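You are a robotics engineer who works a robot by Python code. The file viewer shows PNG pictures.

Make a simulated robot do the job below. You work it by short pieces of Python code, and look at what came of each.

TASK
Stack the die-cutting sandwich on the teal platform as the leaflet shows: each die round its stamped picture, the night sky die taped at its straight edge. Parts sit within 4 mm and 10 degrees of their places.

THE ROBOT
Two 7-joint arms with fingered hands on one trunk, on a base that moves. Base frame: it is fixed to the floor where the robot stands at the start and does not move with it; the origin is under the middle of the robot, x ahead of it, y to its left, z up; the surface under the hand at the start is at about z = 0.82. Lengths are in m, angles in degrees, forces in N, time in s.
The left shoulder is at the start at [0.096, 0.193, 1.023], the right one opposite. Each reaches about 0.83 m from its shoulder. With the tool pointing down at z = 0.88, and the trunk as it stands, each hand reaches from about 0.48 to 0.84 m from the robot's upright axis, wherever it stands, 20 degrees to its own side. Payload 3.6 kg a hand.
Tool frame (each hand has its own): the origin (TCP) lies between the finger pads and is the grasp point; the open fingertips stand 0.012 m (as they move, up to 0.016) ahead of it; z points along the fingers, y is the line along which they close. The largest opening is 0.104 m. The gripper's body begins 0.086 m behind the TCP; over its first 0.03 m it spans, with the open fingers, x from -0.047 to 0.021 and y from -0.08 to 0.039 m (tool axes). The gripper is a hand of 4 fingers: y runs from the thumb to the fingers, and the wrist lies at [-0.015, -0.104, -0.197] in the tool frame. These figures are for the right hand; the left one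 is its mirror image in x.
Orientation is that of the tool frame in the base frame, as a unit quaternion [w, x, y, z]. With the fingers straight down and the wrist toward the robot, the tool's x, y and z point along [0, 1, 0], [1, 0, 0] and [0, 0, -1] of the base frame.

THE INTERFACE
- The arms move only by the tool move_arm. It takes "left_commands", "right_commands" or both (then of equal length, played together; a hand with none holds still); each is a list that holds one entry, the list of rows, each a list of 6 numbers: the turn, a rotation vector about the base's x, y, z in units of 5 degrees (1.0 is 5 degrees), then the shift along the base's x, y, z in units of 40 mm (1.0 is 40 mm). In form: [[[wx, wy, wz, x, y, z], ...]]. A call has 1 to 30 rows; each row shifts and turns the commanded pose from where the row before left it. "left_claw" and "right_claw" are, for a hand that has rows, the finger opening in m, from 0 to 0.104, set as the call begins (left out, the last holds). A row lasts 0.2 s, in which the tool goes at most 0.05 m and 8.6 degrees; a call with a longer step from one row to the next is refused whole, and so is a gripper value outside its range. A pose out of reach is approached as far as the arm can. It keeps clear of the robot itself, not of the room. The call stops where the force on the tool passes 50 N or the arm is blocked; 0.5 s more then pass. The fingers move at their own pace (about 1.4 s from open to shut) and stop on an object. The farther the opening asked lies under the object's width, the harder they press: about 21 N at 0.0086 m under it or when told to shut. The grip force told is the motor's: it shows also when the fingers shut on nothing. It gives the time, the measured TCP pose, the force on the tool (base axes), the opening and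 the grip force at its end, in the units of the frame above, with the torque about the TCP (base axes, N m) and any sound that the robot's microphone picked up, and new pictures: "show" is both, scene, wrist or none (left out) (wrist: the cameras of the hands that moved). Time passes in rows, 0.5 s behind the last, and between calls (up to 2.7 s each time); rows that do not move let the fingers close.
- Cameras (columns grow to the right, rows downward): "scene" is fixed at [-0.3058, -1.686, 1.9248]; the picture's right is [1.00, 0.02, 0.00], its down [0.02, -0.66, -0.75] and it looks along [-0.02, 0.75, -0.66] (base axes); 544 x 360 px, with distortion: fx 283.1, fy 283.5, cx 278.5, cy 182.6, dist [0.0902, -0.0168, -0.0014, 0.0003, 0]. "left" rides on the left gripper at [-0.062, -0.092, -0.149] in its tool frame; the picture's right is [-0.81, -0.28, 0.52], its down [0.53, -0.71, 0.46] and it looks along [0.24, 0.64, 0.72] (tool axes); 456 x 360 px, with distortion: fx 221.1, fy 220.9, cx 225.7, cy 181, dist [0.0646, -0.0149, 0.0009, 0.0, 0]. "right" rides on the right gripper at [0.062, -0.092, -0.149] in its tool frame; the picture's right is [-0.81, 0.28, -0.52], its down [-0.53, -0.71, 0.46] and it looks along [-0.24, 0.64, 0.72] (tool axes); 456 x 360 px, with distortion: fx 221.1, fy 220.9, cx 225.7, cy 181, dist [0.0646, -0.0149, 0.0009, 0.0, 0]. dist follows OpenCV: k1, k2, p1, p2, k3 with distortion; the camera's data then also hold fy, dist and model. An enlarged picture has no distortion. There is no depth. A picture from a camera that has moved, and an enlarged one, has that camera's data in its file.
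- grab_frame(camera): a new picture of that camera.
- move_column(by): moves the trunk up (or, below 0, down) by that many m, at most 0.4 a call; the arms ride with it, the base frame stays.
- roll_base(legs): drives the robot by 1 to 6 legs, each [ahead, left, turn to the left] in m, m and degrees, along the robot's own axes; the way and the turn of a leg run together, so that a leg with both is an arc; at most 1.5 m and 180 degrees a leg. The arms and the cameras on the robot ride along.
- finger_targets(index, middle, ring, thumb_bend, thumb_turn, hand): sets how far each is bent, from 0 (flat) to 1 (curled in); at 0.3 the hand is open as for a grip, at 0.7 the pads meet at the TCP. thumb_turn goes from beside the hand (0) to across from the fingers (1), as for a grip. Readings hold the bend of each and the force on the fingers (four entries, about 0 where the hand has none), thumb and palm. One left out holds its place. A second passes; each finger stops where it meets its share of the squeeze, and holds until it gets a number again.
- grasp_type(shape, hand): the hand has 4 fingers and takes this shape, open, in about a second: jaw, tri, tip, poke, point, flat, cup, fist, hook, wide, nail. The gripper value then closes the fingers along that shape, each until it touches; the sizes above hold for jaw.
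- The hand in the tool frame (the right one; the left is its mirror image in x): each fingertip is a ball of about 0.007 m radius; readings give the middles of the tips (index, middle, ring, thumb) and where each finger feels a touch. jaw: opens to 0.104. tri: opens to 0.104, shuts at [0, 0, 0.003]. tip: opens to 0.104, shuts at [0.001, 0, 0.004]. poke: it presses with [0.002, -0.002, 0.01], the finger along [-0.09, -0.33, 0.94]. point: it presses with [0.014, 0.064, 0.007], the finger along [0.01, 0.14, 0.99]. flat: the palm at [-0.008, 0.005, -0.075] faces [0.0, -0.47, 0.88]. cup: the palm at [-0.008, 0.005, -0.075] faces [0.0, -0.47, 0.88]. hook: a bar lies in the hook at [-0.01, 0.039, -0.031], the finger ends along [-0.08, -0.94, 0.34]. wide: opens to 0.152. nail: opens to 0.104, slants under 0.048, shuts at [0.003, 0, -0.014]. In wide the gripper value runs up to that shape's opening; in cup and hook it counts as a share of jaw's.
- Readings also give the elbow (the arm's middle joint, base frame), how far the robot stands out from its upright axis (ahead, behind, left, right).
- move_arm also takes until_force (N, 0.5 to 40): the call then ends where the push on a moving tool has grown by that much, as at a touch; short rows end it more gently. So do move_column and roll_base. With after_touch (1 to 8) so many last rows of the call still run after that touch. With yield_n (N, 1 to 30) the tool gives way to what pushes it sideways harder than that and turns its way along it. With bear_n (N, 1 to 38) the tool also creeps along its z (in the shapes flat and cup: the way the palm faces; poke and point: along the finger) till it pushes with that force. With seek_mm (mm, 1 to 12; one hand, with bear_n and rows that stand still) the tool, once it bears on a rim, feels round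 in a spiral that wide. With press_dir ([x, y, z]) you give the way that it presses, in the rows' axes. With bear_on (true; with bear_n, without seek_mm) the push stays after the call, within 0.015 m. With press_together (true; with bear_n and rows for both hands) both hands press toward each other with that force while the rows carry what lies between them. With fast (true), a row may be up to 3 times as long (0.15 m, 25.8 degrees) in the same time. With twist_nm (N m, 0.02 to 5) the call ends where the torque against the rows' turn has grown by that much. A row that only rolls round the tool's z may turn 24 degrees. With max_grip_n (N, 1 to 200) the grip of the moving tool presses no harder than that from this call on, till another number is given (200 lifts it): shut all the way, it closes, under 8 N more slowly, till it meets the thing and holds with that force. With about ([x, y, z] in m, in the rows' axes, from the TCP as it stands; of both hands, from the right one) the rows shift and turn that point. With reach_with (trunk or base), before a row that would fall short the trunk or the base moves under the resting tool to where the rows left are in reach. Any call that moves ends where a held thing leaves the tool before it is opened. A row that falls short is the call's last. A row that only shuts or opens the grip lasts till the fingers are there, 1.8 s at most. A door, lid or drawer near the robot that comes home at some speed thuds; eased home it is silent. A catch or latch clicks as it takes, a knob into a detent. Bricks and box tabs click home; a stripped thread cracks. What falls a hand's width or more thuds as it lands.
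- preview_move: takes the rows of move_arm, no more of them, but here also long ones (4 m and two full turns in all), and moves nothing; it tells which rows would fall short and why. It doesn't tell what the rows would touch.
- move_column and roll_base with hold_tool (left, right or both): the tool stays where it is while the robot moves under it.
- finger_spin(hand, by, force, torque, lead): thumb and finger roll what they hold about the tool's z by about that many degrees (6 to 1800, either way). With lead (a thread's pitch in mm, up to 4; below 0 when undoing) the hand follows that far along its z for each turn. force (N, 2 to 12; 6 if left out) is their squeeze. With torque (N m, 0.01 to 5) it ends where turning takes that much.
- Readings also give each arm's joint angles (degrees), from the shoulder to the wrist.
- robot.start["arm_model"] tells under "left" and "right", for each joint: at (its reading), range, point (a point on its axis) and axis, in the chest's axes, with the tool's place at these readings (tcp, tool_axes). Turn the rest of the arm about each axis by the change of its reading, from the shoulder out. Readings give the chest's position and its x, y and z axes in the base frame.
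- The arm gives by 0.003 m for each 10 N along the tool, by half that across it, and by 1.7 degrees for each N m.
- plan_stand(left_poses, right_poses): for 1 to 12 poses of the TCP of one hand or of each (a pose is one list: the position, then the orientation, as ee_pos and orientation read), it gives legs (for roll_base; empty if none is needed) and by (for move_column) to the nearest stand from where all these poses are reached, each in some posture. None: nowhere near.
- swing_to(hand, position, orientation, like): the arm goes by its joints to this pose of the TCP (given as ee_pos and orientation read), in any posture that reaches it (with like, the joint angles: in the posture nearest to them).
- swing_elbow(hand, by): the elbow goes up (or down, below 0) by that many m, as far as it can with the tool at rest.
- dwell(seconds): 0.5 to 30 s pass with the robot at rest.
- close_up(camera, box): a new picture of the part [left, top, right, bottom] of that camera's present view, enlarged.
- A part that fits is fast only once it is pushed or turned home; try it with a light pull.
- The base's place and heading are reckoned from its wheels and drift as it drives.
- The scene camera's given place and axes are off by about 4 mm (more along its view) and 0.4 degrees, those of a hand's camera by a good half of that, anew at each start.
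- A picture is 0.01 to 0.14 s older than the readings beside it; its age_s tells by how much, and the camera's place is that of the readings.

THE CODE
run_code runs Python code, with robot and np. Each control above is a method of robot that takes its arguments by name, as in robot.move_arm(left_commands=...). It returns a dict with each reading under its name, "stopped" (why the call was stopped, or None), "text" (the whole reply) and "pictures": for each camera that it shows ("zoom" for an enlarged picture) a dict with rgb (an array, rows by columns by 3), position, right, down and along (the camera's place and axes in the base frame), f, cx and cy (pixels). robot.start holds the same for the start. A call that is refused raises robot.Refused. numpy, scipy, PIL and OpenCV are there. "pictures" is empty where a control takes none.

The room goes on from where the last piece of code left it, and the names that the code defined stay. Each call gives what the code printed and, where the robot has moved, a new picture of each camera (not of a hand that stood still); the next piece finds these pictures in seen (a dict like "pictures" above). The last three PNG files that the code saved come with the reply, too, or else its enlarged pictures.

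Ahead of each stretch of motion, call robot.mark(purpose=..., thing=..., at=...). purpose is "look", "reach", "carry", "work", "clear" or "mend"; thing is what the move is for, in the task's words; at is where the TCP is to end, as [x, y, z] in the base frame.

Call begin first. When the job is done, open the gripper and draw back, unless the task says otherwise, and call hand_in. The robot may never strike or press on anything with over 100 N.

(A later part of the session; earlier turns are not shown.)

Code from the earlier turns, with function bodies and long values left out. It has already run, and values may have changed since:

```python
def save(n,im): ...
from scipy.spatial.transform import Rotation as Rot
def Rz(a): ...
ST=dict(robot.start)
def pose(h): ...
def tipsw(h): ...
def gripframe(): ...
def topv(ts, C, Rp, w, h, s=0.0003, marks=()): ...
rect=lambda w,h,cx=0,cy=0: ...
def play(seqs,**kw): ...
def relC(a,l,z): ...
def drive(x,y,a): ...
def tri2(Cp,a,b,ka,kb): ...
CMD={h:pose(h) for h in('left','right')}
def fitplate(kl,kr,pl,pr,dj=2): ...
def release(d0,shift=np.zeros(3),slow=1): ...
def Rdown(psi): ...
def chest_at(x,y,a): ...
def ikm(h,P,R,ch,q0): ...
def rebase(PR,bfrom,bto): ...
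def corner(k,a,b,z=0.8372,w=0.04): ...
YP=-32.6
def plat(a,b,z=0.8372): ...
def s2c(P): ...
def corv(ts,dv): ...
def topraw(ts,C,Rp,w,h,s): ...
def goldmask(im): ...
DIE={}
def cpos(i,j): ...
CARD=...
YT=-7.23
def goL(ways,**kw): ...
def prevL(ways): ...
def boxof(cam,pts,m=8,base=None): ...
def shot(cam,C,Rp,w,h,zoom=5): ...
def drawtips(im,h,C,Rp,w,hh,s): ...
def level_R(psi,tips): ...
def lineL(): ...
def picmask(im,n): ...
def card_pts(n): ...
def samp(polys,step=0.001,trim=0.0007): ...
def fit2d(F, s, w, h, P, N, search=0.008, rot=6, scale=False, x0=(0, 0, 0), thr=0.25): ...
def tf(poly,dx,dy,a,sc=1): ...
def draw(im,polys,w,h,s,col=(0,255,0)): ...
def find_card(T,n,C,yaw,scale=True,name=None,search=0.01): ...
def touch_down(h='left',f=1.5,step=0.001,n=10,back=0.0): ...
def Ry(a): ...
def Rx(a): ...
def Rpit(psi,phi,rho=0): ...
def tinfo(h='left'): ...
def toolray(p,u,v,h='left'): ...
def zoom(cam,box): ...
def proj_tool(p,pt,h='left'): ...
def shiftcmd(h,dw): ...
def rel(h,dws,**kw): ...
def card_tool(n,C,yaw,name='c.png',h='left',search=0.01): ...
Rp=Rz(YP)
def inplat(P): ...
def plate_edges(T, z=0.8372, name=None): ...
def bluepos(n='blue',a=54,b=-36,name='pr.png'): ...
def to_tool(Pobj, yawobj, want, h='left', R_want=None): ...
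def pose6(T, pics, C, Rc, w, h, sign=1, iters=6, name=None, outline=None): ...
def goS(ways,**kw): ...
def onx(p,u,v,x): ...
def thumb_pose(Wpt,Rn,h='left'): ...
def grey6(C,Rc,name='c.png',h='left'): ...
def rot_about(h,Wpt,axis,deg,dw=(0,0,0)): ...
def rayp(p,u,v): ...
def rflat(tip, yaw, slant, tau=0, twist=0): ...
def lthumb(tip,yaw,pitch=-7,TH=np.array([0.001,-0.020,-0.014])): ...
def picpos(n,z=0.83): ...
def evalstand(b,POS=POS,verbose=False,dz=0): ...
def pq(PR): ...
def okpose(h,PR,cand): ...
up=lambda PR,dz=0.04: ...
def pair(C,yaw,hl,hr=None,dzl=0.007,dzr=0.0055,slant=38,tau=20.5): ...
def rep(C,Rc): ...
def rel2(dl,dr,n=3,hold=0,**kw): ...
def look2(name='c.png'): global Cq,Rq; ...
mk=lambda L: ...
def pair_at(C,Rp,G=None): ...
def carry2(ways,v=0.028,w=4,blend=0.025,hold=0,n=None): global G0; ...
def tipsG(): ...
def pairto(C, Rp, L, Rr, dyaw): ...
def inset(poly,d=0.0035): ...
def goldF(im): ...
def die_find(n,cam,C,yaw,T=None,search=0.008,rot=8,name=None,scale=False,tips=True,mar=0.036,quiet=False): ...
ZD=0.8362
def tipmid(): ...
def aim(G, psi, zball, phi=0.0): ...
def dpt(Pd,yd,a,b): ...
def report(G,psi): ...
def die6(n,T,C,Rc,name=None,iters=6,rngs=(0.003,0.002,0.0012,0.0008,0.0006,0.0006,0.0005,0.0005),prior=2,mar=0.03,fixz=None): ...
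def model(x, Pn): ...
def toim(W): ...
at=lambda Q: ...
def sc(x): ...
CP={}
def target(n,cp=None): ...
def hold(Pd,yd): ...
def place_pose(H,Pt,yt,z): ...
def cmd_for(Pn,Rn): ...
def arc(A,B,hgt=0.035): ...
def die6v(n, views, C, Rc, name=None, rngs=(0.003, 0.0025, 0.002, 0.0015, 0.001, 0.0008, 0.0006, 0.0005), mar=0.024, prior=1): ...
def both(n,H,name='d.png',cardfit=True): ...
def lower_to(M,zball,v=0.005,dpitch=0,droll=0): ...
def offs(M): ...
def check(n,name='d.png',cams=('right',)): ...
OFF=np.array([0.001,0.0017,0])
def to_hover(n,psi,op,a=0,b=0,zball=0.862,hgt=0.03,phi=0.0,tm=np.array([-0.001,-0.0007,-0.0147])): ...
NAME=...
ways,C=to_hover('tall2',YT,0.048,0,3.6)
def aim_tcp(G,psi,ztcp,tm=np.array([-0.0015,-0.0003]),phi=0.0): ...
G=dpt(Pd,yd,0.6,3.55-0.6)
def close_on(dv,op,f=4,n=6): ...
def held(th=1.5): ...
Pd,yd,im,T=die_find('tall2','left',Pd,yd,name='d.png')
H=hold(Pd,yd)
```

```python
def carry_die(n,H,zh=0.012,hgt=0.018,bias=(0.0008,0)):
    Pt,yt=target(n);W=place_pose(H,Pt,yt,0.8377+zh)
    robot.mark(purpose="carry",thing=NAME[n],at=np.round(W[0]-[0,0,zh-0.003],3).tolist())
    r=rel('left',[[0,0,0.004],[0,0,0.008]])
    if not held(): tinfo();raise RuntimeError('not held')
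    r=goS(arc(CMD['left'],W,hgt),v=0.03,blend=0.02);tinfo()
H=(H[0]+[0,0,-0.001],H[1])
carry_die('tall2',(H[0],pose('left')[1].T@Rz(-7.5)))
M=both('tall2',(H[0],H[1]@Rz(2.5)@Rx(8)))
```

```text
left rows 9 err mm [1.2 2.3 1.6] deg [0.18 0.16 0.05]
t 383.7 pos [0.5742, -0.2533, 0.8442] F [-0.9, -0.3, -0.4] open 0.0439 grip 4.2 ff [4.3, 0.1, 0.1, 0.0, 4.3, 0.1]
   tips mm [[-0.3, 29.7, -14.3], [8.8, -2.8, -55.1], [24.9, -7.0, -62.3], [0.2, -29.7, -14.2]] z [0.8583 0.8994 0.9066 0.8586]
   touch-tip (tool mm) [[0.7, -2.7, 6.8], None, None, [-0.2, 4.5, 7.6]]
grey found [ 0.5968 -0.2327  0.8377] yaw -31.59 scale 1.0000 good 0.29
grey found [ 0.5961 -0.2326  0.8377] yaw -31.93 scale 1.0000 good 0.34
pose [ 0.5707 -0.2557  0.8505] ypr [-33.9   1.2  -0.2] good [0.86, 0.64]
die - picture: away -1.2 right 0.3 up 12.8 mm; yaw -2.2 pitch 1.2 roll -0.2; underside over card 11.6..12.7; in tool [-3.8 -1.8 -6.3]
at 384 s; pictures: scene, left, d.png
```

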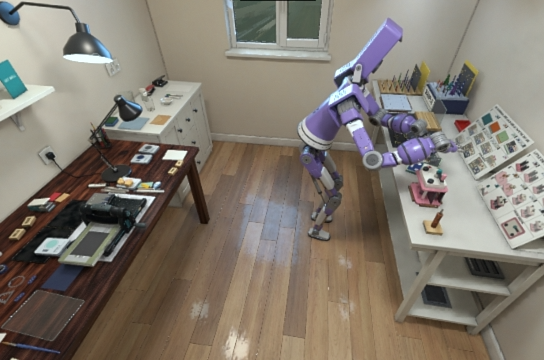

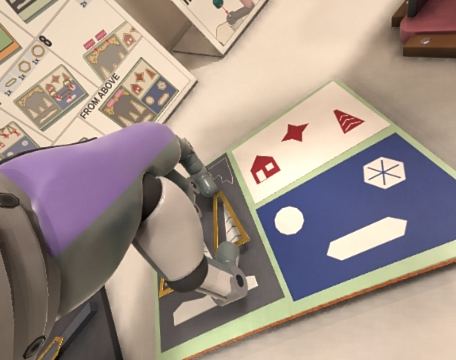

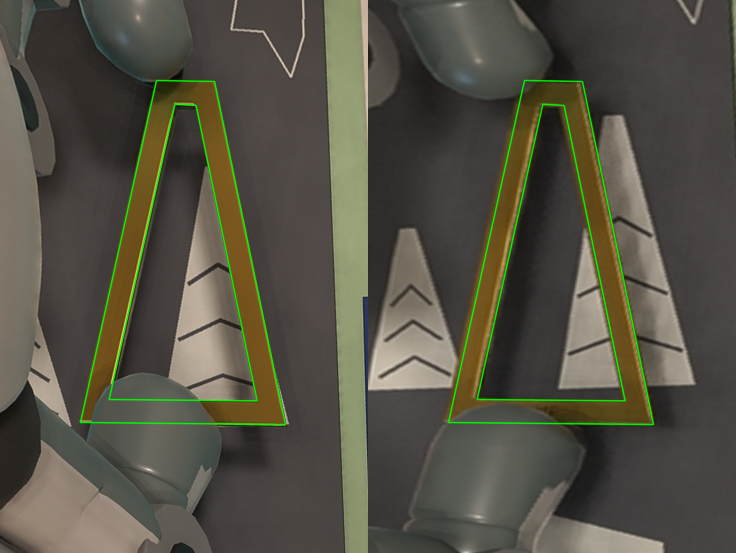

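```python
M['Pt']=M['Pt']+Rz(M['yt'])@[0.0004,0,0]
lower_to(M,0.8377+0.0105);e=offs(M)
M=both('tall2',M['H'])
```

```text
left rows 4 err mm [-0.6  0.1  1.4] deg [ 0.12  0.26 -0.03]
die - picture now: away -0.4 right 2.7 up 2.9; balls over card 10.7 11.0 [0.2, 0.7, 0.7] [4.3, 0.0, 0.0, 0.0, 4.4, 0.0]
grey found [ 0.5976 -0.2329  0.8377] yaw -32.52 scale 1.0000 good 0.25
grey found [ 0.5964 -0.2319  0.8377] yaw -31.65 scale 1.0000 good 0.26
pose [ 0.5718 -0.258   0.8411] ypr [-31.7   1.2   1.4] good [0.83, 0.73]
die - picture: away 0.7 right 2.0 up 3.4 mm; yaw 0.4 pitch 1.2 roll 1.4; underside over card 2.1..3.7; in tool [-2.7 -0.8 -6.8]
at 385 s; pictures: scene, left, d.png
```

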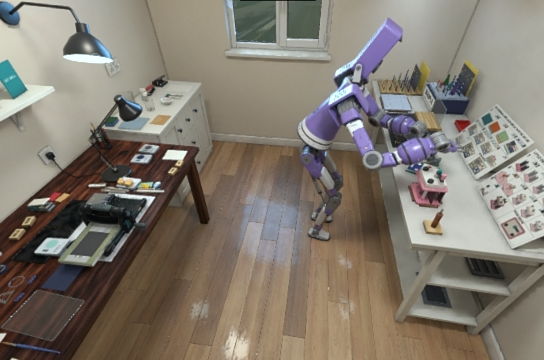

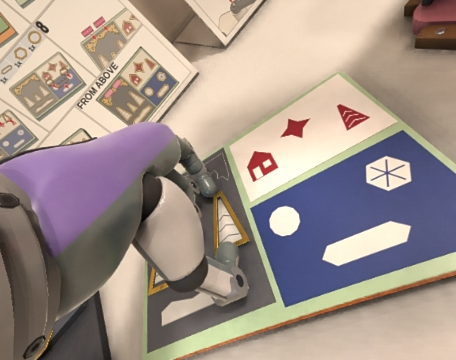

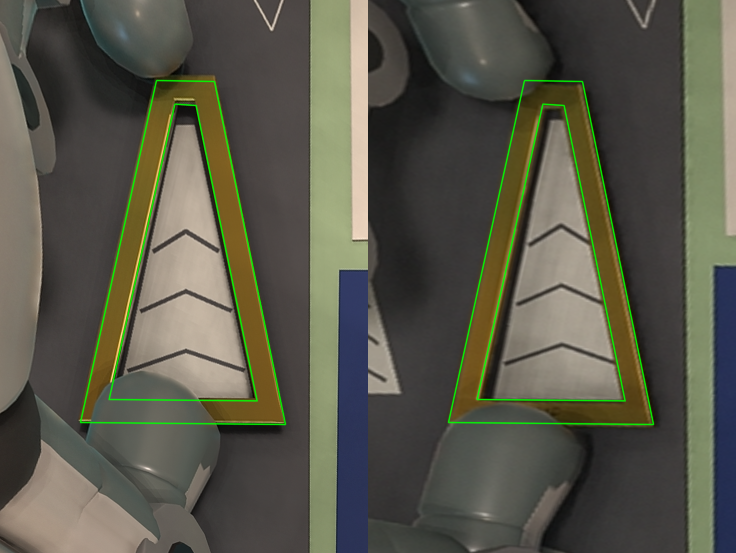

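```python
def trim(M,away,right,up=0):
    r=rel('left',[Rz(M['yt'])@np.array([away,-right,up])/1000]);return offs(M)
def let_go(n,op,up=0.0006,nrows=3):
    robot.mark(purpose="clear",thing=NAME[n],at=np.round(pose('left')[0]+[0,0,0.02],3).tolist())
    r=rel('left',[[0,0,up]]+[[0,0,0]]*(nrows-1),left_claw=op);tinfo()
trim(M,-0.3,-1.8)
let_go('tall2',0.051,up=0.0012)
check('tall2',cams=('left','right'))
```

```text
die - picture now: away 0.2 right 0.9 up 3.4; balls over card 10.7 11.0 [-1.0, 0.1, 0.7] [4.3, 0.0, 0.0, 0.1, 4.5, 0.1]
t 386.6 pos [0.5745, -0.2563, 0.8351] F [0.4, 0.8, 0.1] open 0.0509 grip 0.1 ff [0.0, 0.0, 0.1, 0.0, 0.1, 0.1]
   tips mm [[-1.3, 33.0, -11.7], [8.8, -4.2, -49.7], [24.4, -7.2, -57.5], [0.3, -33.9, -11.8]] z [0.8465 0.8849 0.8927 0.8472]
   touch-tip (tool mm) [None, None, None, None]
grey found [ 0.598  -0.232   0.8377] yaw -31.60 scale 1.0000 good 0.25
tall2 left lies: away 1.0 right 0.3 yaw -1.3
grey found [ 0.5966 -0.2328  0.8377] yaw -32.21 scale 1.0000 good 0.31
tall2 right lies: away 0.7 right 0.4 yaw 0.6
at 387 s; pictures: scene, left, d.png
```

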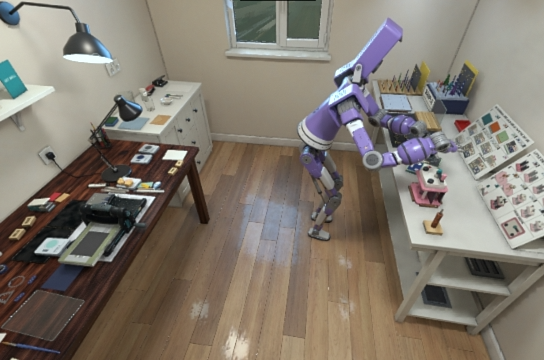

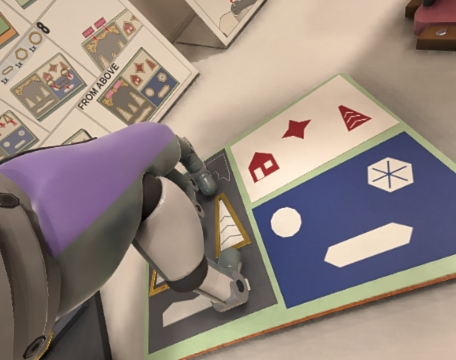

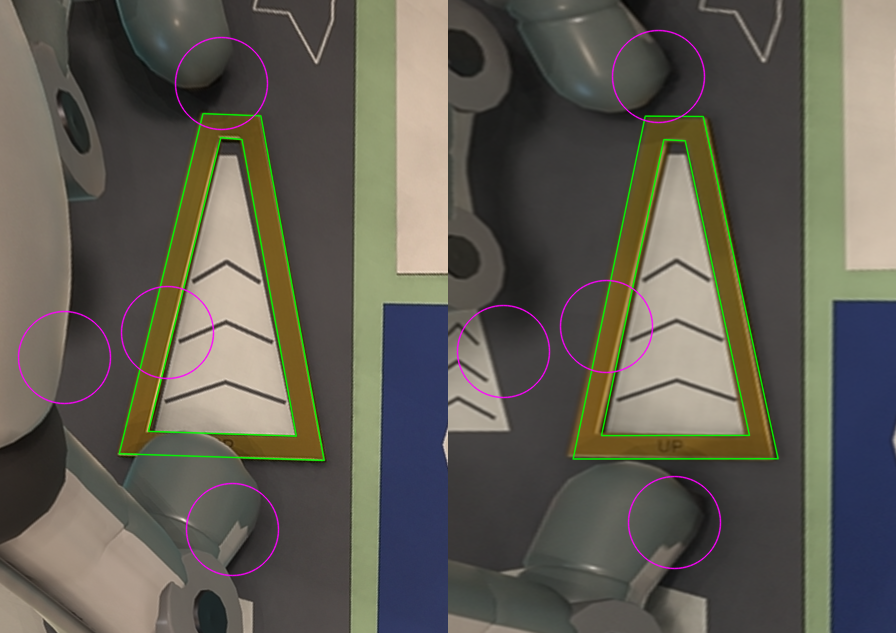

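```python
def to_hover(n,psi,a=0,b=0,zball=0.862,hgt=0.025,phi=0.0,tm=np.array([-0.001,-0.0007,-0.0147]),op=0.04,z=None):
    C=np.r_[DIE[n]['C'][:2],z or ZD]+OFF;G=dpt(C,YT,a,b);R=Rpit(psi,phi);Pn=np.r_[G[:2],zball]-R@tm
    rel('left',[[0,0,0.008]])
    robot.mark(purpose="reach",thing=NAME[n],at=[round(float(Pn[0]),3),round(float(Pn[1]),3),0.829])
    A=CMD['left'];r=goS(arc(A,(Pn,R),hgt),v=0.035,blend=0.025,left_claw=op);return C
C=to_hover('small1',YT,1.5,2.2,op=0.035)
Pd,yd,im,T=die_find('small1','left',C,YT,name='d.png');tinfo()
check('tall2',name='c.png')
```

```text
left rows 12 err mm [-0.7 -1.5  1.3] deg [0.02 0.32 0.17]
small1 left found [0.6246 0.0849 0.8362] yaw -6.97 scale 1.0000 good 0.56
t 390.1 pos [0.6275, 0.0826, 0.8486] F [-0.5, 0.1, -0.1] open 0.0344 grip 0.0 ff [0.0, 0.0, 0.1, 0.0, 0.0, 0.1]
   tips mm [[-1.4, 24.2, -13.8], [9.2, -3.7, -47.2], [24.8, -7.4, -56.6], [-1.5, -25.5, -14.7]] z [0.8623 0.8958 0.9052 0.8634]
   touch-tip (tool mm) [None, None, None, None]
grey found [ 0.5963 -0.2324  0.8377] yaw -31.82 scale 1.0000 good 0.61
tall2 right lies: away 0.8 right 0.6 yaw 0.4
at 390 s; pictures: scene, left, d.png, c.png
```

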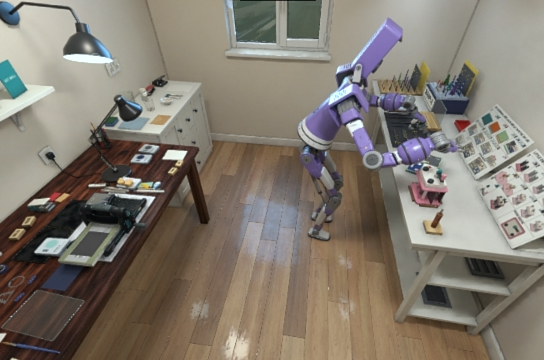

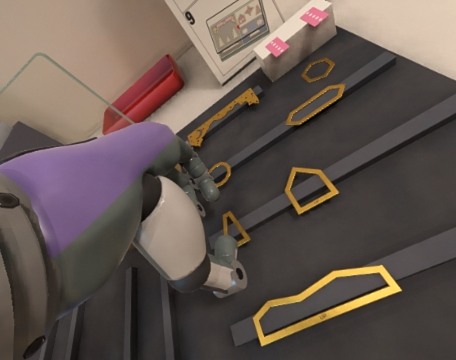

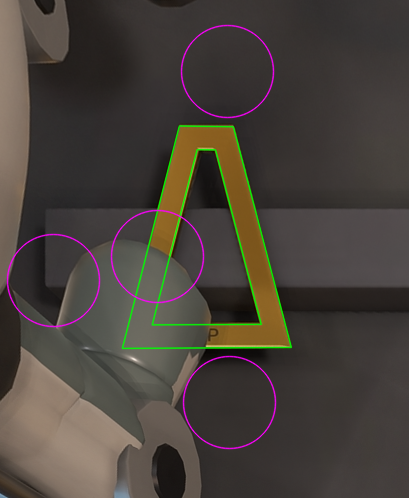

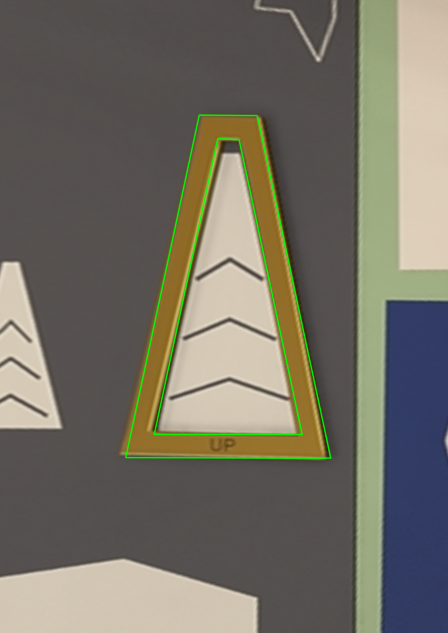

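```python
def descend(n,Pd,yd,a,b,dpsi,ztcp=0.829,z=None,**kw):
    G=dpt(Pd,yd,a,b);r=goS([aim_tcp(G,yd+dpsi,ztcp,tm=tipmid()[:2])],v=0.006,hold=1,**kw)
    Pd,yd,im,T=die_find(n,'left',Pd,yd,name='d.png');G=dpt(Pd,yd,a,b);report(G,yd+dpsi);tinfo()
    t=tipsw('left');e=(t[0]+t[3])/2-G;e[2]=pose('left')[0][2]-ztcp
    return Pd,yd,e
Pd,yd,e=descend('small1',Pd,yd,0.8,2.7-0.6,-4)
```

```text
left rows 5 err mm [ 2.1 -1.7  0.4] deg [0.04 0.32 0.11]
small1 left found [0.6242 0.0847 0.8362] yaw -5.38 scale 1.0000 good 0.50
balls mid - target: along 3.2 left 0.5 mm; ball z 0.8419 0.8428; axis yaw -10.9 (want -9.4); sep 49.7
t 391.5 pos [0.6303, 0.085, 0.8281] F [-0.5, 0.6, 0.0] open 0.0344 grip 0.1 ff [0.0, 0.0, 0.1, 0.0, 0.1, 0.0]
   tips mm [[-1.4, 24.2, -13.8], [9.2, -3.7, -47.2], [24.8, -7.4, -56.6], [-1.5, -25.5, -14.7]] z [0.8419 0.8753 0.8847 0.8428]
   touch-tip (tool mm) [None, None, None, None]
at 392 s; pictures: scene, left, d.png
```

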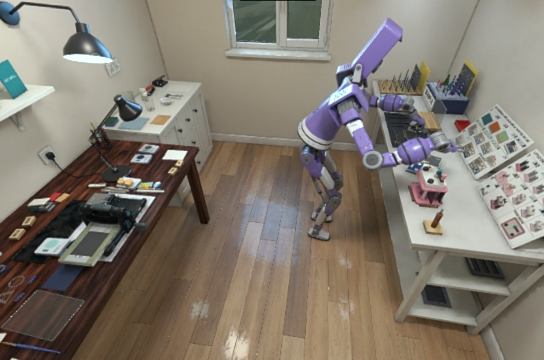

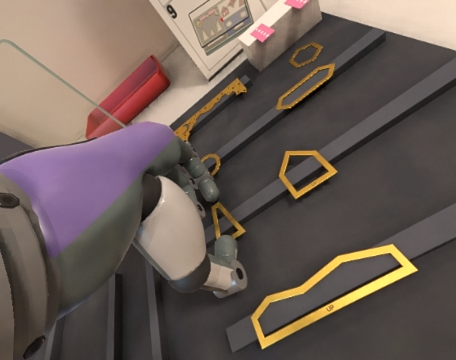

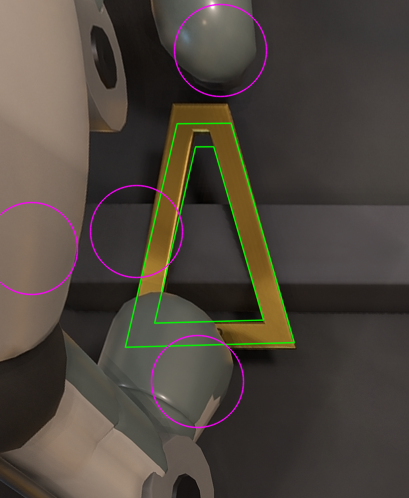

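```python
dv=Rz(yd)@np.array([-0.0034,-0.0002,0.0013])
r=rel('left',[dv*[0.5,0.5,1],dv*[0.5,0.5,0]])
Pd,yd,im,T=die_find('small1','left',Pd,-7,name='d.png');G=dpt(Pd,yd,0.8,2.1);report(G,yd-4);tinfo()
```

```text
small1 left found [0.6257 0.0852 0.8362] yaw -7.19 scale 1.0000 good 0.68
balls mid - target: along -3.2 left -0.9 mm; ball z 0.8432 0.8439; axis yaw -10.9 (want -11.2); sep 49.7
t 392.2 pos [0.6253, 0.0851, 0.8293] F [0.0, -1.1, 0.1] open 0.0344 grip 0.1 ff [0.0, 0.0, 0.0, 0.0, 0.1, 0.1]
   tips mm [[-1.4, 24.2, -13.8], [9.2, -3.7, -47.2], [24.8, -7.4, -56.6], [-1.5, -25.5, -14.7]] z [0.8432 0.8765 0.8859 0.8439]
   touch-tip (tool mm) [None, None, None, None]
at 392 s; pictures: scene, left, d.png
```

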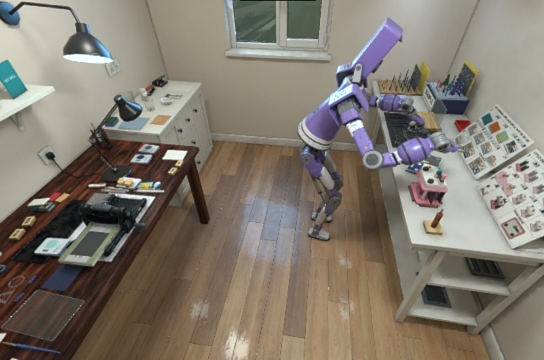

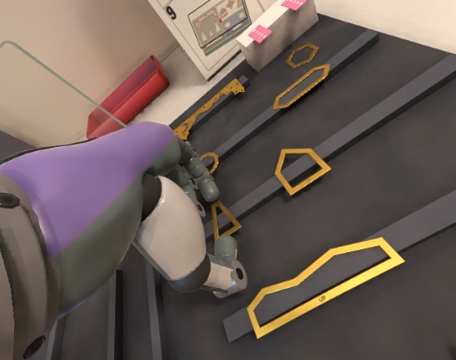

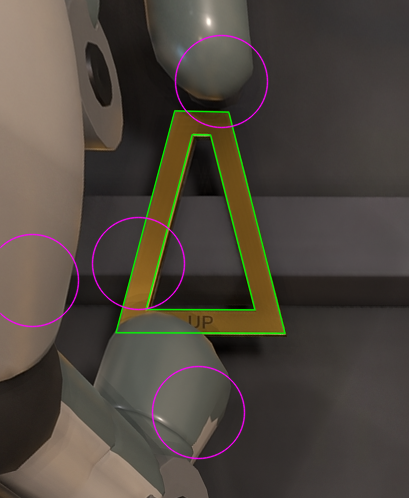

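```python
close_on(Rz(yd)@np.array([0.002,0.0003,0.0]),0.010,4,6)
Pd,yd,im,T=die_find('small1','left',Pd,yd,name='d.png');H=hold(Pd,yd);print(np.round(H[0]*1000,1),held())
```

```text
STOPPED stopped in row 5 (left hand): the held thing left the tool; the commanded pose is now the measured one
t 393.6 pos [0.6272, 0.0853, 0.8299] F [1.0, 0.2, 0.1] open 0.0114 grip 4.5 ff [0.1, 0.0, 0.0, 0.0, 0.0, 0.1]
   tips mm [[-3.3, 10.8, -14.6], [9.2, -3.1, -47.9], [24.8, -7.4, -56.6], [-2.5, -13.2, -14.9]] z [0.8445 0.8778 0.8865 0.8448]
   touch-tip (tool mm) [None, None, None, None]
small1 left found [0.625  0.0858 0.8362] yaw -6.63 scale 1.0000 good 0.41
[ 0.1 -2.3 -6.3] False
at 394 s; pictures: scene, left, d.png
```

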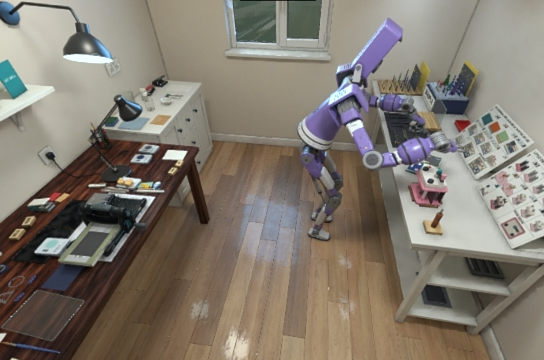

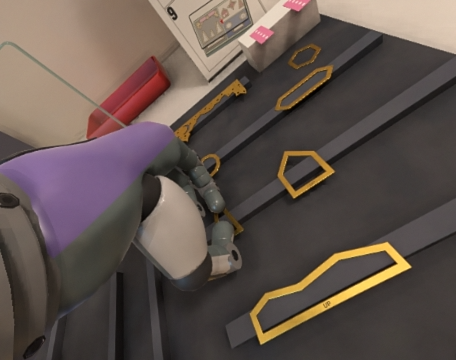

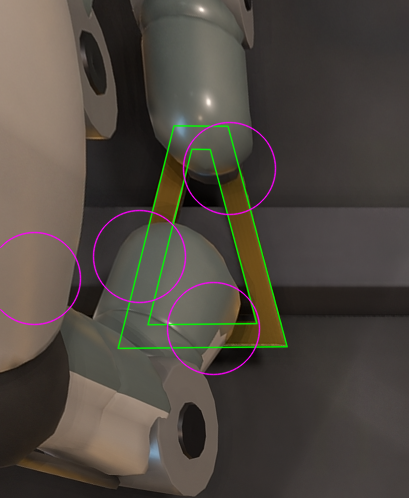

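```python
CMD['left']=pose('left')
robot.mark(purpose="mend",thing="small tree die",at=[0.627,0.085,0.8275])
r=rel('left',[[0,0,0.003]])
r=rel('left',[[0,0,0]]*2,left_claw=0.039)
Pd,yd,im,T=die_find('small1','left',Pd,-7,name='d.png');G=dpt(Pd,yd,0.8,2.1);report(G,yd-4);tinfo()
```

```text
STOPPED stopped in row 1 (left hand): the held thing left the tool; the commanded pose is now the measured one
small1 left found [0.6256 0.0858 0.8362] yaw -7.19 scale 1.0000 good 0.67
balls mid - target: along -1.3 left -1.0 mm; ball z 0.8427 0.8446; axis yaw -9.7 (want -11.2); sep 54.8
t 395.3 pos [0.6272, 0.0854, 0.8296] F [0.1, -0.4, -0.7] open 0.0399 grip 0.0 ff [0.1, 0.0, 0.1, 0.1, 0.0, 0.0]
   tips mm [[-0.9, 26.6, -13.0], [8.0, -3.7, -47.2], [24.6, -7.1, -54.4], [-2.2, -28.1, -15.1]] z [0.8427 0.8768 0.884  0.8446]
   touch-tip (tool mm) [None, None, None, None]
at 395 s; pictures: scene, left, d.png
```

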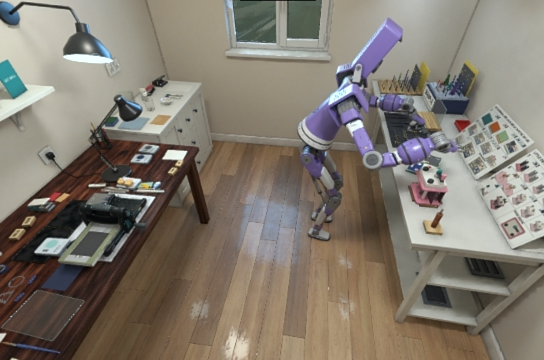

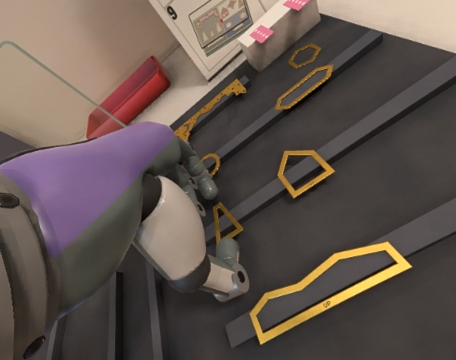

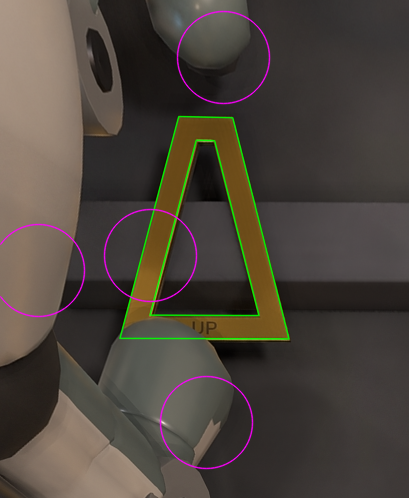

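```python
CMD['left']=pose('left')
r=rel('left',[Rz(yd)@np.array([0.001,0.0005,-0.0023]),[0,0,0]]);tinfo()
print(pose('left')[0])
```

```text
t 395.8 pos [0.6287, 0.0855, 0.8278] F [-0.7, 0.2, -0.1] open 0.0397 grip 0.1 ff [0.1, 0.0, 0.1, 0.0, 0.0, 0.0]
   tips mm [[-0.9, 26.6, -13.0], [8.0, -3.7, -47.2], [24.6, -7.1, -54.4], [-2.2, -28.1, -15.1]] z [0.8409 0.875  0.8822 0.8428]
   touch-tip (tool mm) [None, None, None, None]
[0.6287 0.0855 0.8278]
at 396 s; pictures: scene
```

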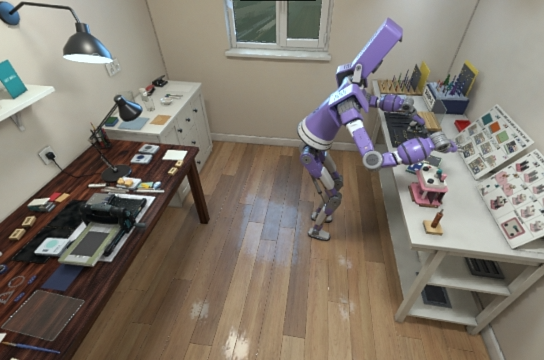

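```python
robot.mark(purpose="reach",thing="small tree die",at=[0.628,0.085,0.8275])
close_on([0,0,-0.0003],0.014,4,6)
Pd,yd,im,T=die_find('small1','left',Pd,yd,name='d.png');H=hold(Pd,yd);print(np.round(H[0]*1000,1),held())
```

```text
t 397.8 pos [0.6284, 0.0853, 0.8279] F [-1.7, -0.3, 2.2] open 0.0258 grip 4.0 ff [7.8, 0.0, 0.0, 0.1, 6.5, 0.0]
   tips mm [[-1.8, 18.9, -12.8], [7.6, -4.6, -54.0], [25.3, -5.5, -60.4], [-1.4, -22.1, -15.1]] z [0.8408 0.8819 0.8883 0.8429]
   touch-tip (tool mm) [[1.2, -2.8, 5.4], None, None, [-1.4, 5.3, 5.8]]
small1 left found [0.6263 0.085  0.8362] yaw -7.95 scale 1.0000 good 0.56
[-0.7 -2.  -8.3] True
at 398 s; pictures: scene, left, d.png
```

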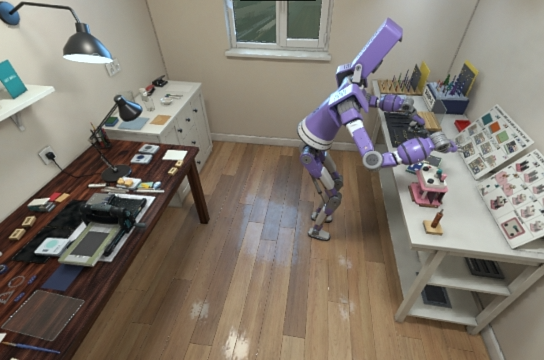

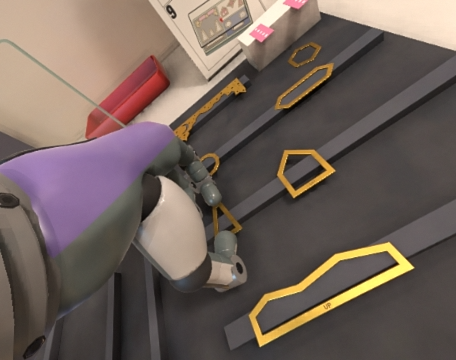

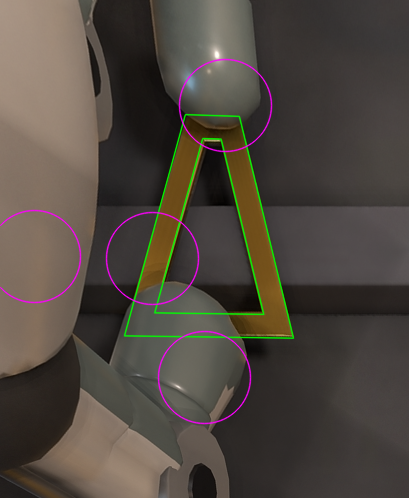

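```python
H=(H[0]+[0,0,0.0018],H[1])
carry_die('small1',H)
M=both('small1',H)
```

```text
left rows 13 err mm [ 0.4  1.8 -1.9] deg [-0.12  0.04 -0.06]
t 401.8 pos [0.5851, -0.2227, 0.8413] F [-0.3, -1.0, -0.1] open 0.0249 grip 4.1 ff [7.8, 0.1, 0.0, 0.1, 6.8, 0.1]
   tips mm [[-2.9, 18.6, -14.3], [8.4, -3.1, -55.1], [25.3, -6.5, -62.0], [-2.1, -21.5, -14.3]] z [0.8557 0.8964 0.9032 0.8555]
   touch-tip (tool mm) [[1.9, -3.0, 6.6], None, None, [-2.0, 4.8, 6.1]]
grey found [ 0.5969 -0.2346  0.8377] yaw -32.17 scale 1.0000 good 0.36
grey found [ 0.5975 -0.2311  0.8377] yaw -31.89 scale 1.0000 good 0.40
pose [ 0.5816 -0.224   0.8484] ypr [-32.2  -0.5  -1.1] good [0.73, 0.49]
die - picture: away -2.7 right -0.8 up 10.7 mm; yaw -0.1 pitch -0.5 roll -1.1; underside over card 9.7..10.3; in tool [-3.1 -2.1 -7.1]
at 402 s; pictures: scene, left, d.png
```

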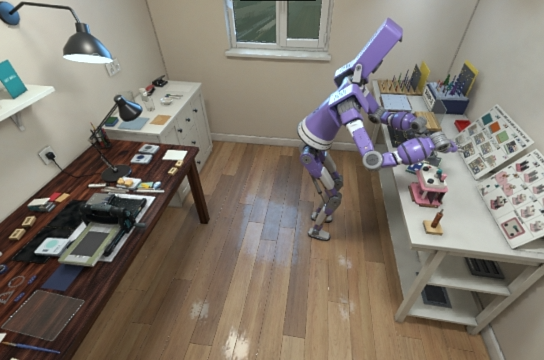

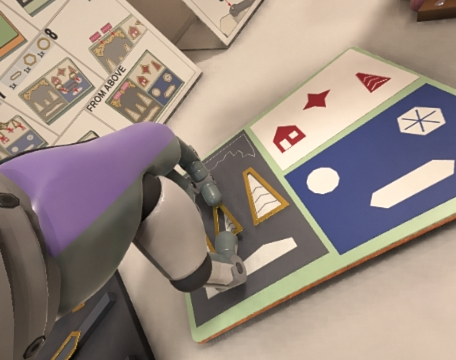

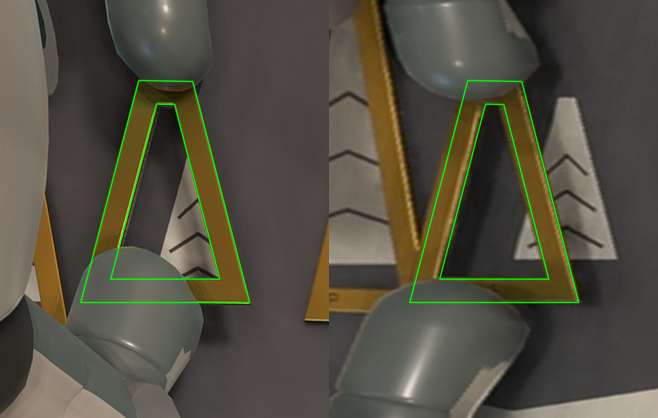

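```python
def build_ref():
    global REF
    Ps=[];Ns=[]
    for c,(Pc,yc) in CP.items():
        q=inplat(Pc)[:2]/1000;a=np.radians(yc-YP);R2=np.array([[np.cos(a),-np.sin(a)],[np.sin(a),np.cos(a)]])
        P_,N_=samp(CARD[c]['pics']);Ps.append(P_@R2.T+q);Ns.append((N_@R2.T)*(-1 if c=='white' else 1))
        if c!='white':
            P_,N_=samp([rect(CARD[c]['w'],CARD[c]['h'])],0.0015);Ps.append(P_@R2.T+q);Ns.append(-N_@R2.T)
    REF=(np.concatenate(Ps),np.concatenate(Ns))
build_ref()
def frame_fit(cam,n,T=None,rad=0.085):
    # where the stack's frame appears in this camera, from the edges near die n's place
    Pt,yt=target(n);q=inplat(Pt)[:2]/1000;sel=np.linalg.norm(REF[0]-q,axis=1)<rad
    w=h=2*rad+0.016;s=0.0002;C=np.r_[Pt[:2],0.8377]
    lo=np.maximum(q-rad,[-0.115,-0.08]);hi=np.minimum(q+rad,[0.115,0.08]);m=(lo+hi)/2*1000
    if T is None: T=shot(cam,plat(m[0],m[1],0.8377),Rp,*(hi-lo),zoom=4 if cam=='left' else 6)
    im=topv(T,C,Rp,w,h,s);F=np.log(im[...,1]+8.0);F[goldF(im)>0.3]=np.log(70)
    dx,dy,a,sc,g=fit2d(F,s,w,h,REF[0][sel]-q,REF[1][sel],search=0.004,rot=1,thr=0.35)
    return C+Rp@[dy,-dx,0],yt+a,g,T
def both(n,H,name='d.png'):
    P,R=pose('left');Pd=P+R@H[0];Rd=R@H[1];views=[];tg=[];w,h=DIE[n]['wh']+0.034
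    for cam in('left','right'):
        T=shot(cam,Pd,Rd,w,h,zoom=6);f=frame_fit(cam,n);tg.append(f);views.append((T,tg[-1][0]-tg[0][0]))
        print(cam,'frame',np.round((f[0]-target(n)[0])@Rp*1000,1),round(f[1]-target(n)[1],2),round(f[2],2))
    C,Rc=die6v(n,views,Pd,Rd,name=name);Pt=tg[0][0];yt=(tg[0][1]+tg[1][1])/2
    e=(C-Pt)@Rz(yt);y,p,ro=Rot.from_matrix(Rz(-yt)@Rc).as_euler('ZYX',degrees=True)
    pl=DIE[n]['poly'];zc=(pl[:,1:2]*Rc[:,0]-pl[:,0:1]*Rc[:,1]+C)[:,2]-0.0006-0.8377
    print('die - picture: away %.1f right %.1f up %.1f mm; yaw %.1f pitch %.1f roll %.1f; underside over card %.1f..%.1f; in tool'%(e[0]*1e3,-e[1]*1e3,e[2]*1e3,y,p,ro,zc.min()*1e3,zc.max()*1e3),np.round((C-P)@R*1000,1))
    return dict(C=C,R=Rc,Pt=Pt,yt=yt,H=((C-P)@R,R.T@Rc),e=np.array([e[0],-e[1],e[2]])*1000)
def check(n,name='d.png',cams=('right',)):
    ims=[]
    for cam in cams:
        Pt,yt,g,Tc=frame_fit(cam,n);Pf,yf,im,T=die_find(n,cam,Pt+[0,0,0.0007],yt,search=0.007,rot=12,quiet=True)
        e=(Pf-Pt)@Rz(yt);print(n,cam,'lies: away %.1f right %.1f yaw %.1f (frame fit %.2f)'%(e[0]*1e3,-e[1]*1e3,yf-yt,g));ims.append(im)
    if name: save(name,np.hstack(ims))
M=both('small1',M['H'])
```

```text
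left frame [ 1.6 -1.5  0. ] -0.17 0.56
right frame [0.4 1.5 0. ] -0.12 0.51
pose [ 0.5815 -0.224   0.8486] ypr [-32.2  -0.4  -1.3] good [0.73, 0.49]
die - picture: away -2.6 right -0.8 up 10.9 mm; yaw -0.2 pitch -0.4 roll -1.3; underside over card 9.9..10.5; in tool [-3.2 -2.2 -7.3]
at 402 s; pictures: d.png
```

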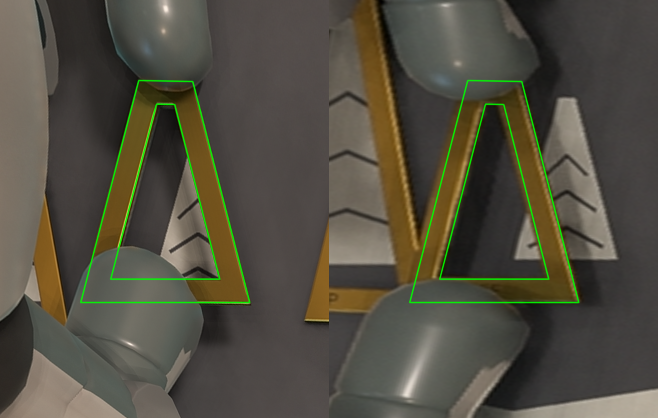

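```python
M['Pt']=M['Pt']+Rz(M['yt'])@[-0.0006,0,0]
lower_to(M,0.8377+0.0100);e=offs(M)
M=both('small1',M['H'])
```

```text
left rows 4 err mm [-0.   0.9 -0.9] deg [-0.12  0.03 -0.26]
die - picture now: away 0.1 right 1.0 up 4.8; balls over card 11.9 11.7 [0.5, 0.1, 0.4] [8.0, 0.1, 0.1, 0.1, 6.7, 0.0]
left frame [ 1.4 -0.2  0. ] -0.22 0.5
right frame [0.5 1.4 0. ] -0.16 0.48
pose [ 0.5838 -0.2261  0.8431] ypr [-32.1  -0.2  -0.5] good [0.73, 0.49]
die - picture: away 0.7 right 1.0 up 5.4 mm; yaw -0.1 pitch -0.2 roll -0.5; underside over card 4.6..4.9; in tool [-1.9 -1.3 -7.9]
at 403 s; pictures: scene, left, d.png
```

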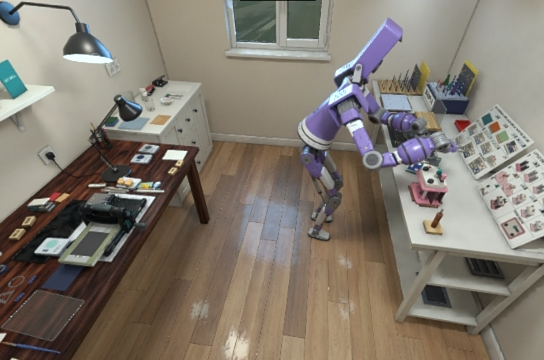

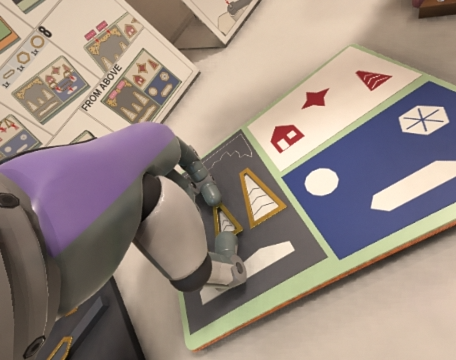

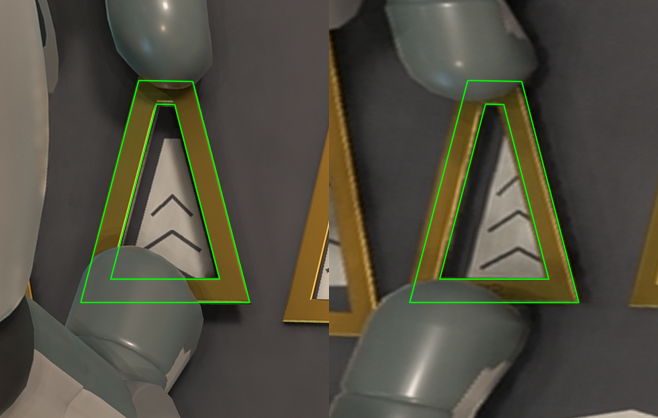

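```python
trim(M,-0.9,-0.8,-1.8)
let_go('small1',0.033,up=0.0)
check('small1',cams=('left','right'))
```

```text
die - picture now: away -0.3 right -1.4 up 4.0; balls over card 10.5 10.3 [0.7, -0.3, 0.6] [7.9, 0.0, 0.0, 0.1, 6.6, 0.1]
t 404.9 pos [0.5865, -0.2231, 0.834] F [-0.3, 0.8, 0.2] open 0.0335 grip 0.1 ff [0.0, 0.0, 0.0, 0.0, 0.0, 0.0]
   tips mm [[-2.3, 24.3, -14.0], [8.0, -3.8, -47.8], [24.6, -6.9, -55.6], [-2.2, -24.9, -15.0]] z [0.8482 0.8818 0.8895 0.8488]
   touch-tip (tool mm) [None, None, None, None]
small1 left lies: away 0.2 right 0.2 yaw -0.3 (frame fit 0.58)
small1 right lies: away 0.4 right -0.4 yaw -1.1 (frame fit 0.49)
at 405 s; pictures: scene, left, d.png
```

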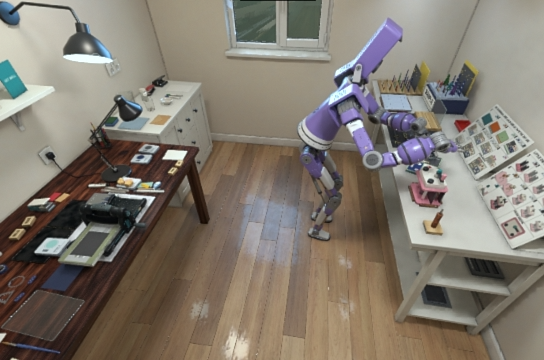

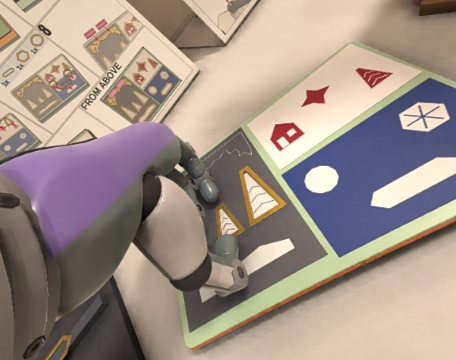

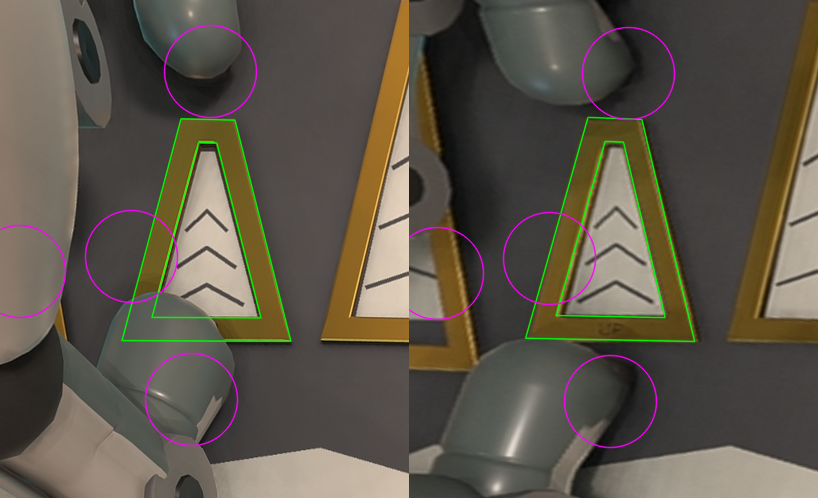

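```python
C=to_hover('cloud',YT-2,0,-0.5,op=0.023)
Pd,yd,im,T=die_find('cloud','left',C,YT,name='d.png');tinfo()
check('small1',name=None)
```

```text
left rows 11 err mm [-1.3 -0.8  0.4] deg [-0.24  0.1  -0.01]
cloud left found [0.5519 0.0578 0.8362] yaw -7.62 scale 1.0000 good 0.37
t 408.3 pos [0.5522, 0.0582, 0.8477] F [-1.2, 0.1, -0.8] open 0.0224 grip 0.1 ff [0.0, 0.1, 0.0, 0.0, 0.0, 0.1]
   tips mm [[-1.7, 18.4, -14.1], [9.2, -4.1, -46.9], [24.6, -7.8, -54.9], [-1.6, -19.3, -15.1]] z [0.8618 0.8946 0.9025 0.8628]
   touch-tip (tool mm) [None, None, None, None]
small1 right lies: away 0.4 right -0.1 yaw -0.5 (frame fit 0.52)
at 408 s; pictures: scene, left, d.png
```

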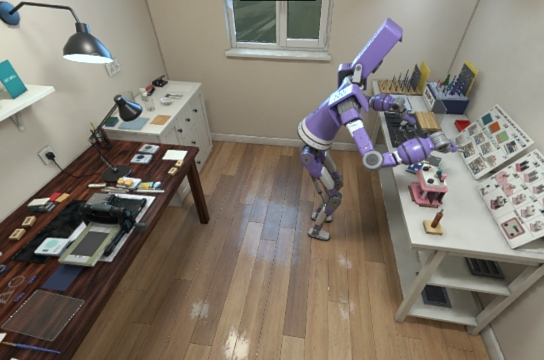

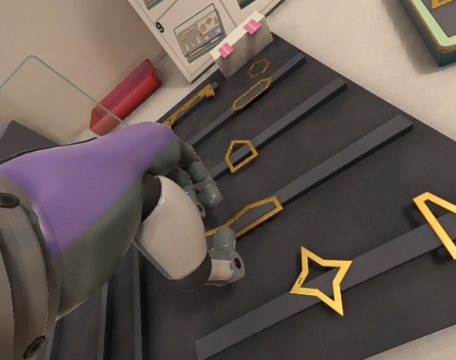

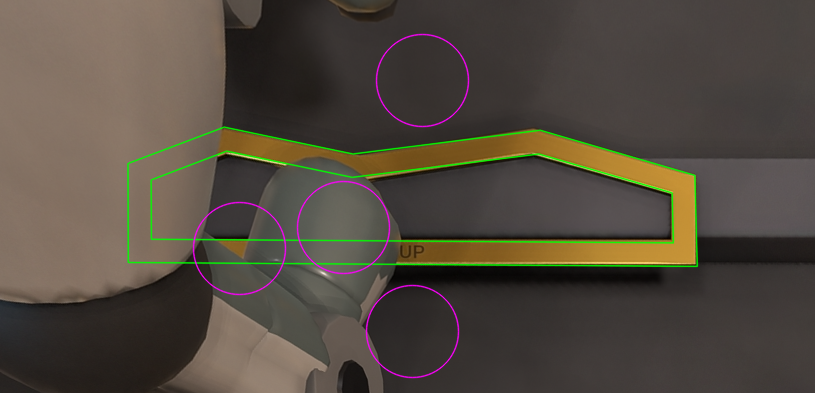

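```python
Pd,yd,e=descend('cloud',Pd,yd,1.0,-0.2,-1.5,ztcp=0.8278)
```

```text
left rows 6 err mm [-1.4  0.  -0.9] deg [-0.3   0.35 -0.14]
cloud left found [0.554  0.0583 0.8362] yaw -7.79 scale 1.0000 good 0.40
balls mid - target: along -2.2 left -0.0 mm; ball z 0.8405 0.8417; axis yaw -9.4 (want -9.3); sep 37.7
t 409.7 pos [0.5522, 0.0592, 0.8265] F [1.2, -0.8, -0.3] open 0.0224 grip 0.0 ff [0.0, 0.0, 0.0, 0.0, 0.1, 0.1]
   tips mm [[-1.7, 18.4, -14.1], [9.2, -4.1, -46.9], [24.6, -7.8, -54.9], [-1.6, -19.3, -15.1]] z [0.8405 0.8734 0.8814 0.8417]
   touch-tip (tool mm) [None, None, None, None]
at 410 s; pictures: scene, left, d.png
```

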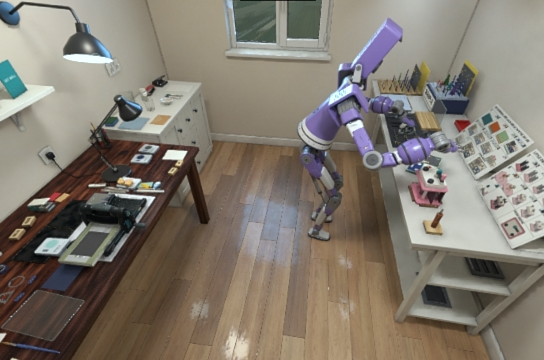

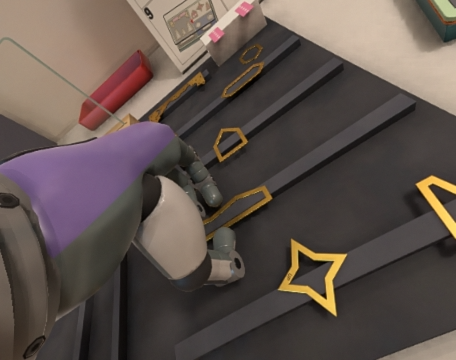

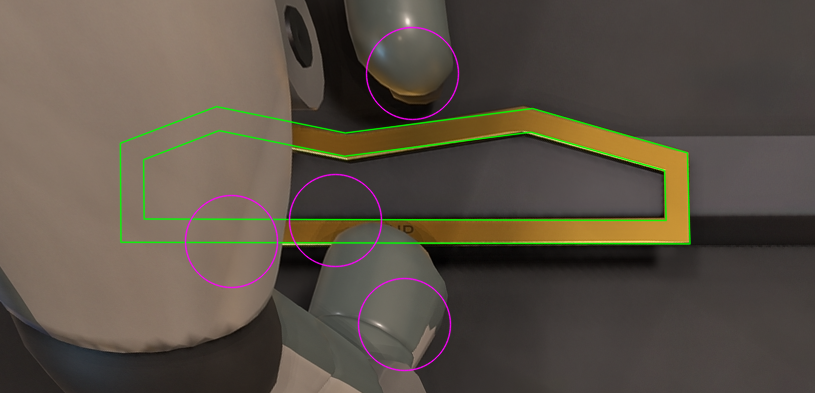

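```python
close_on(Rz(yd)@np.array([0.002,0,0.0011]),0.0,4,6)
Pd,yd,im,T=die_find('cloud','left',Pd,yd,name='d.png');H=hold(Pd,yd);print(np.round(H[0]*1000,1),held())
```

```text
t 411.2 pos [0.5565, 0.0588, 0.8288] F [-1.3, -1.0, 1.8] open 0.0102 grip 3.9 ff [4.7, 0.0, 0.0, 0.0, 7.3, 0.0]
   tips mm [[-3.6, 11.5, -13.0], [8.9, -3.6, -54.2], [24.6, -6.8, -61.0], [-3.8, -14.9, -15.2]] z [0.8418 0.883  0.8898 0.844 ]
   touch-tip (tool mm) [[-0.9, -4.8, 5.9], None, None, [-0.9, 4.0, 7.6]]
cloud left found [0.5538 0.056  0.8362] yaw -8.34 scale 1.0000 good 0.32
[-3.2 -2.2 -7.4] True
at 411 s; pictures: scene, left, d.png
```

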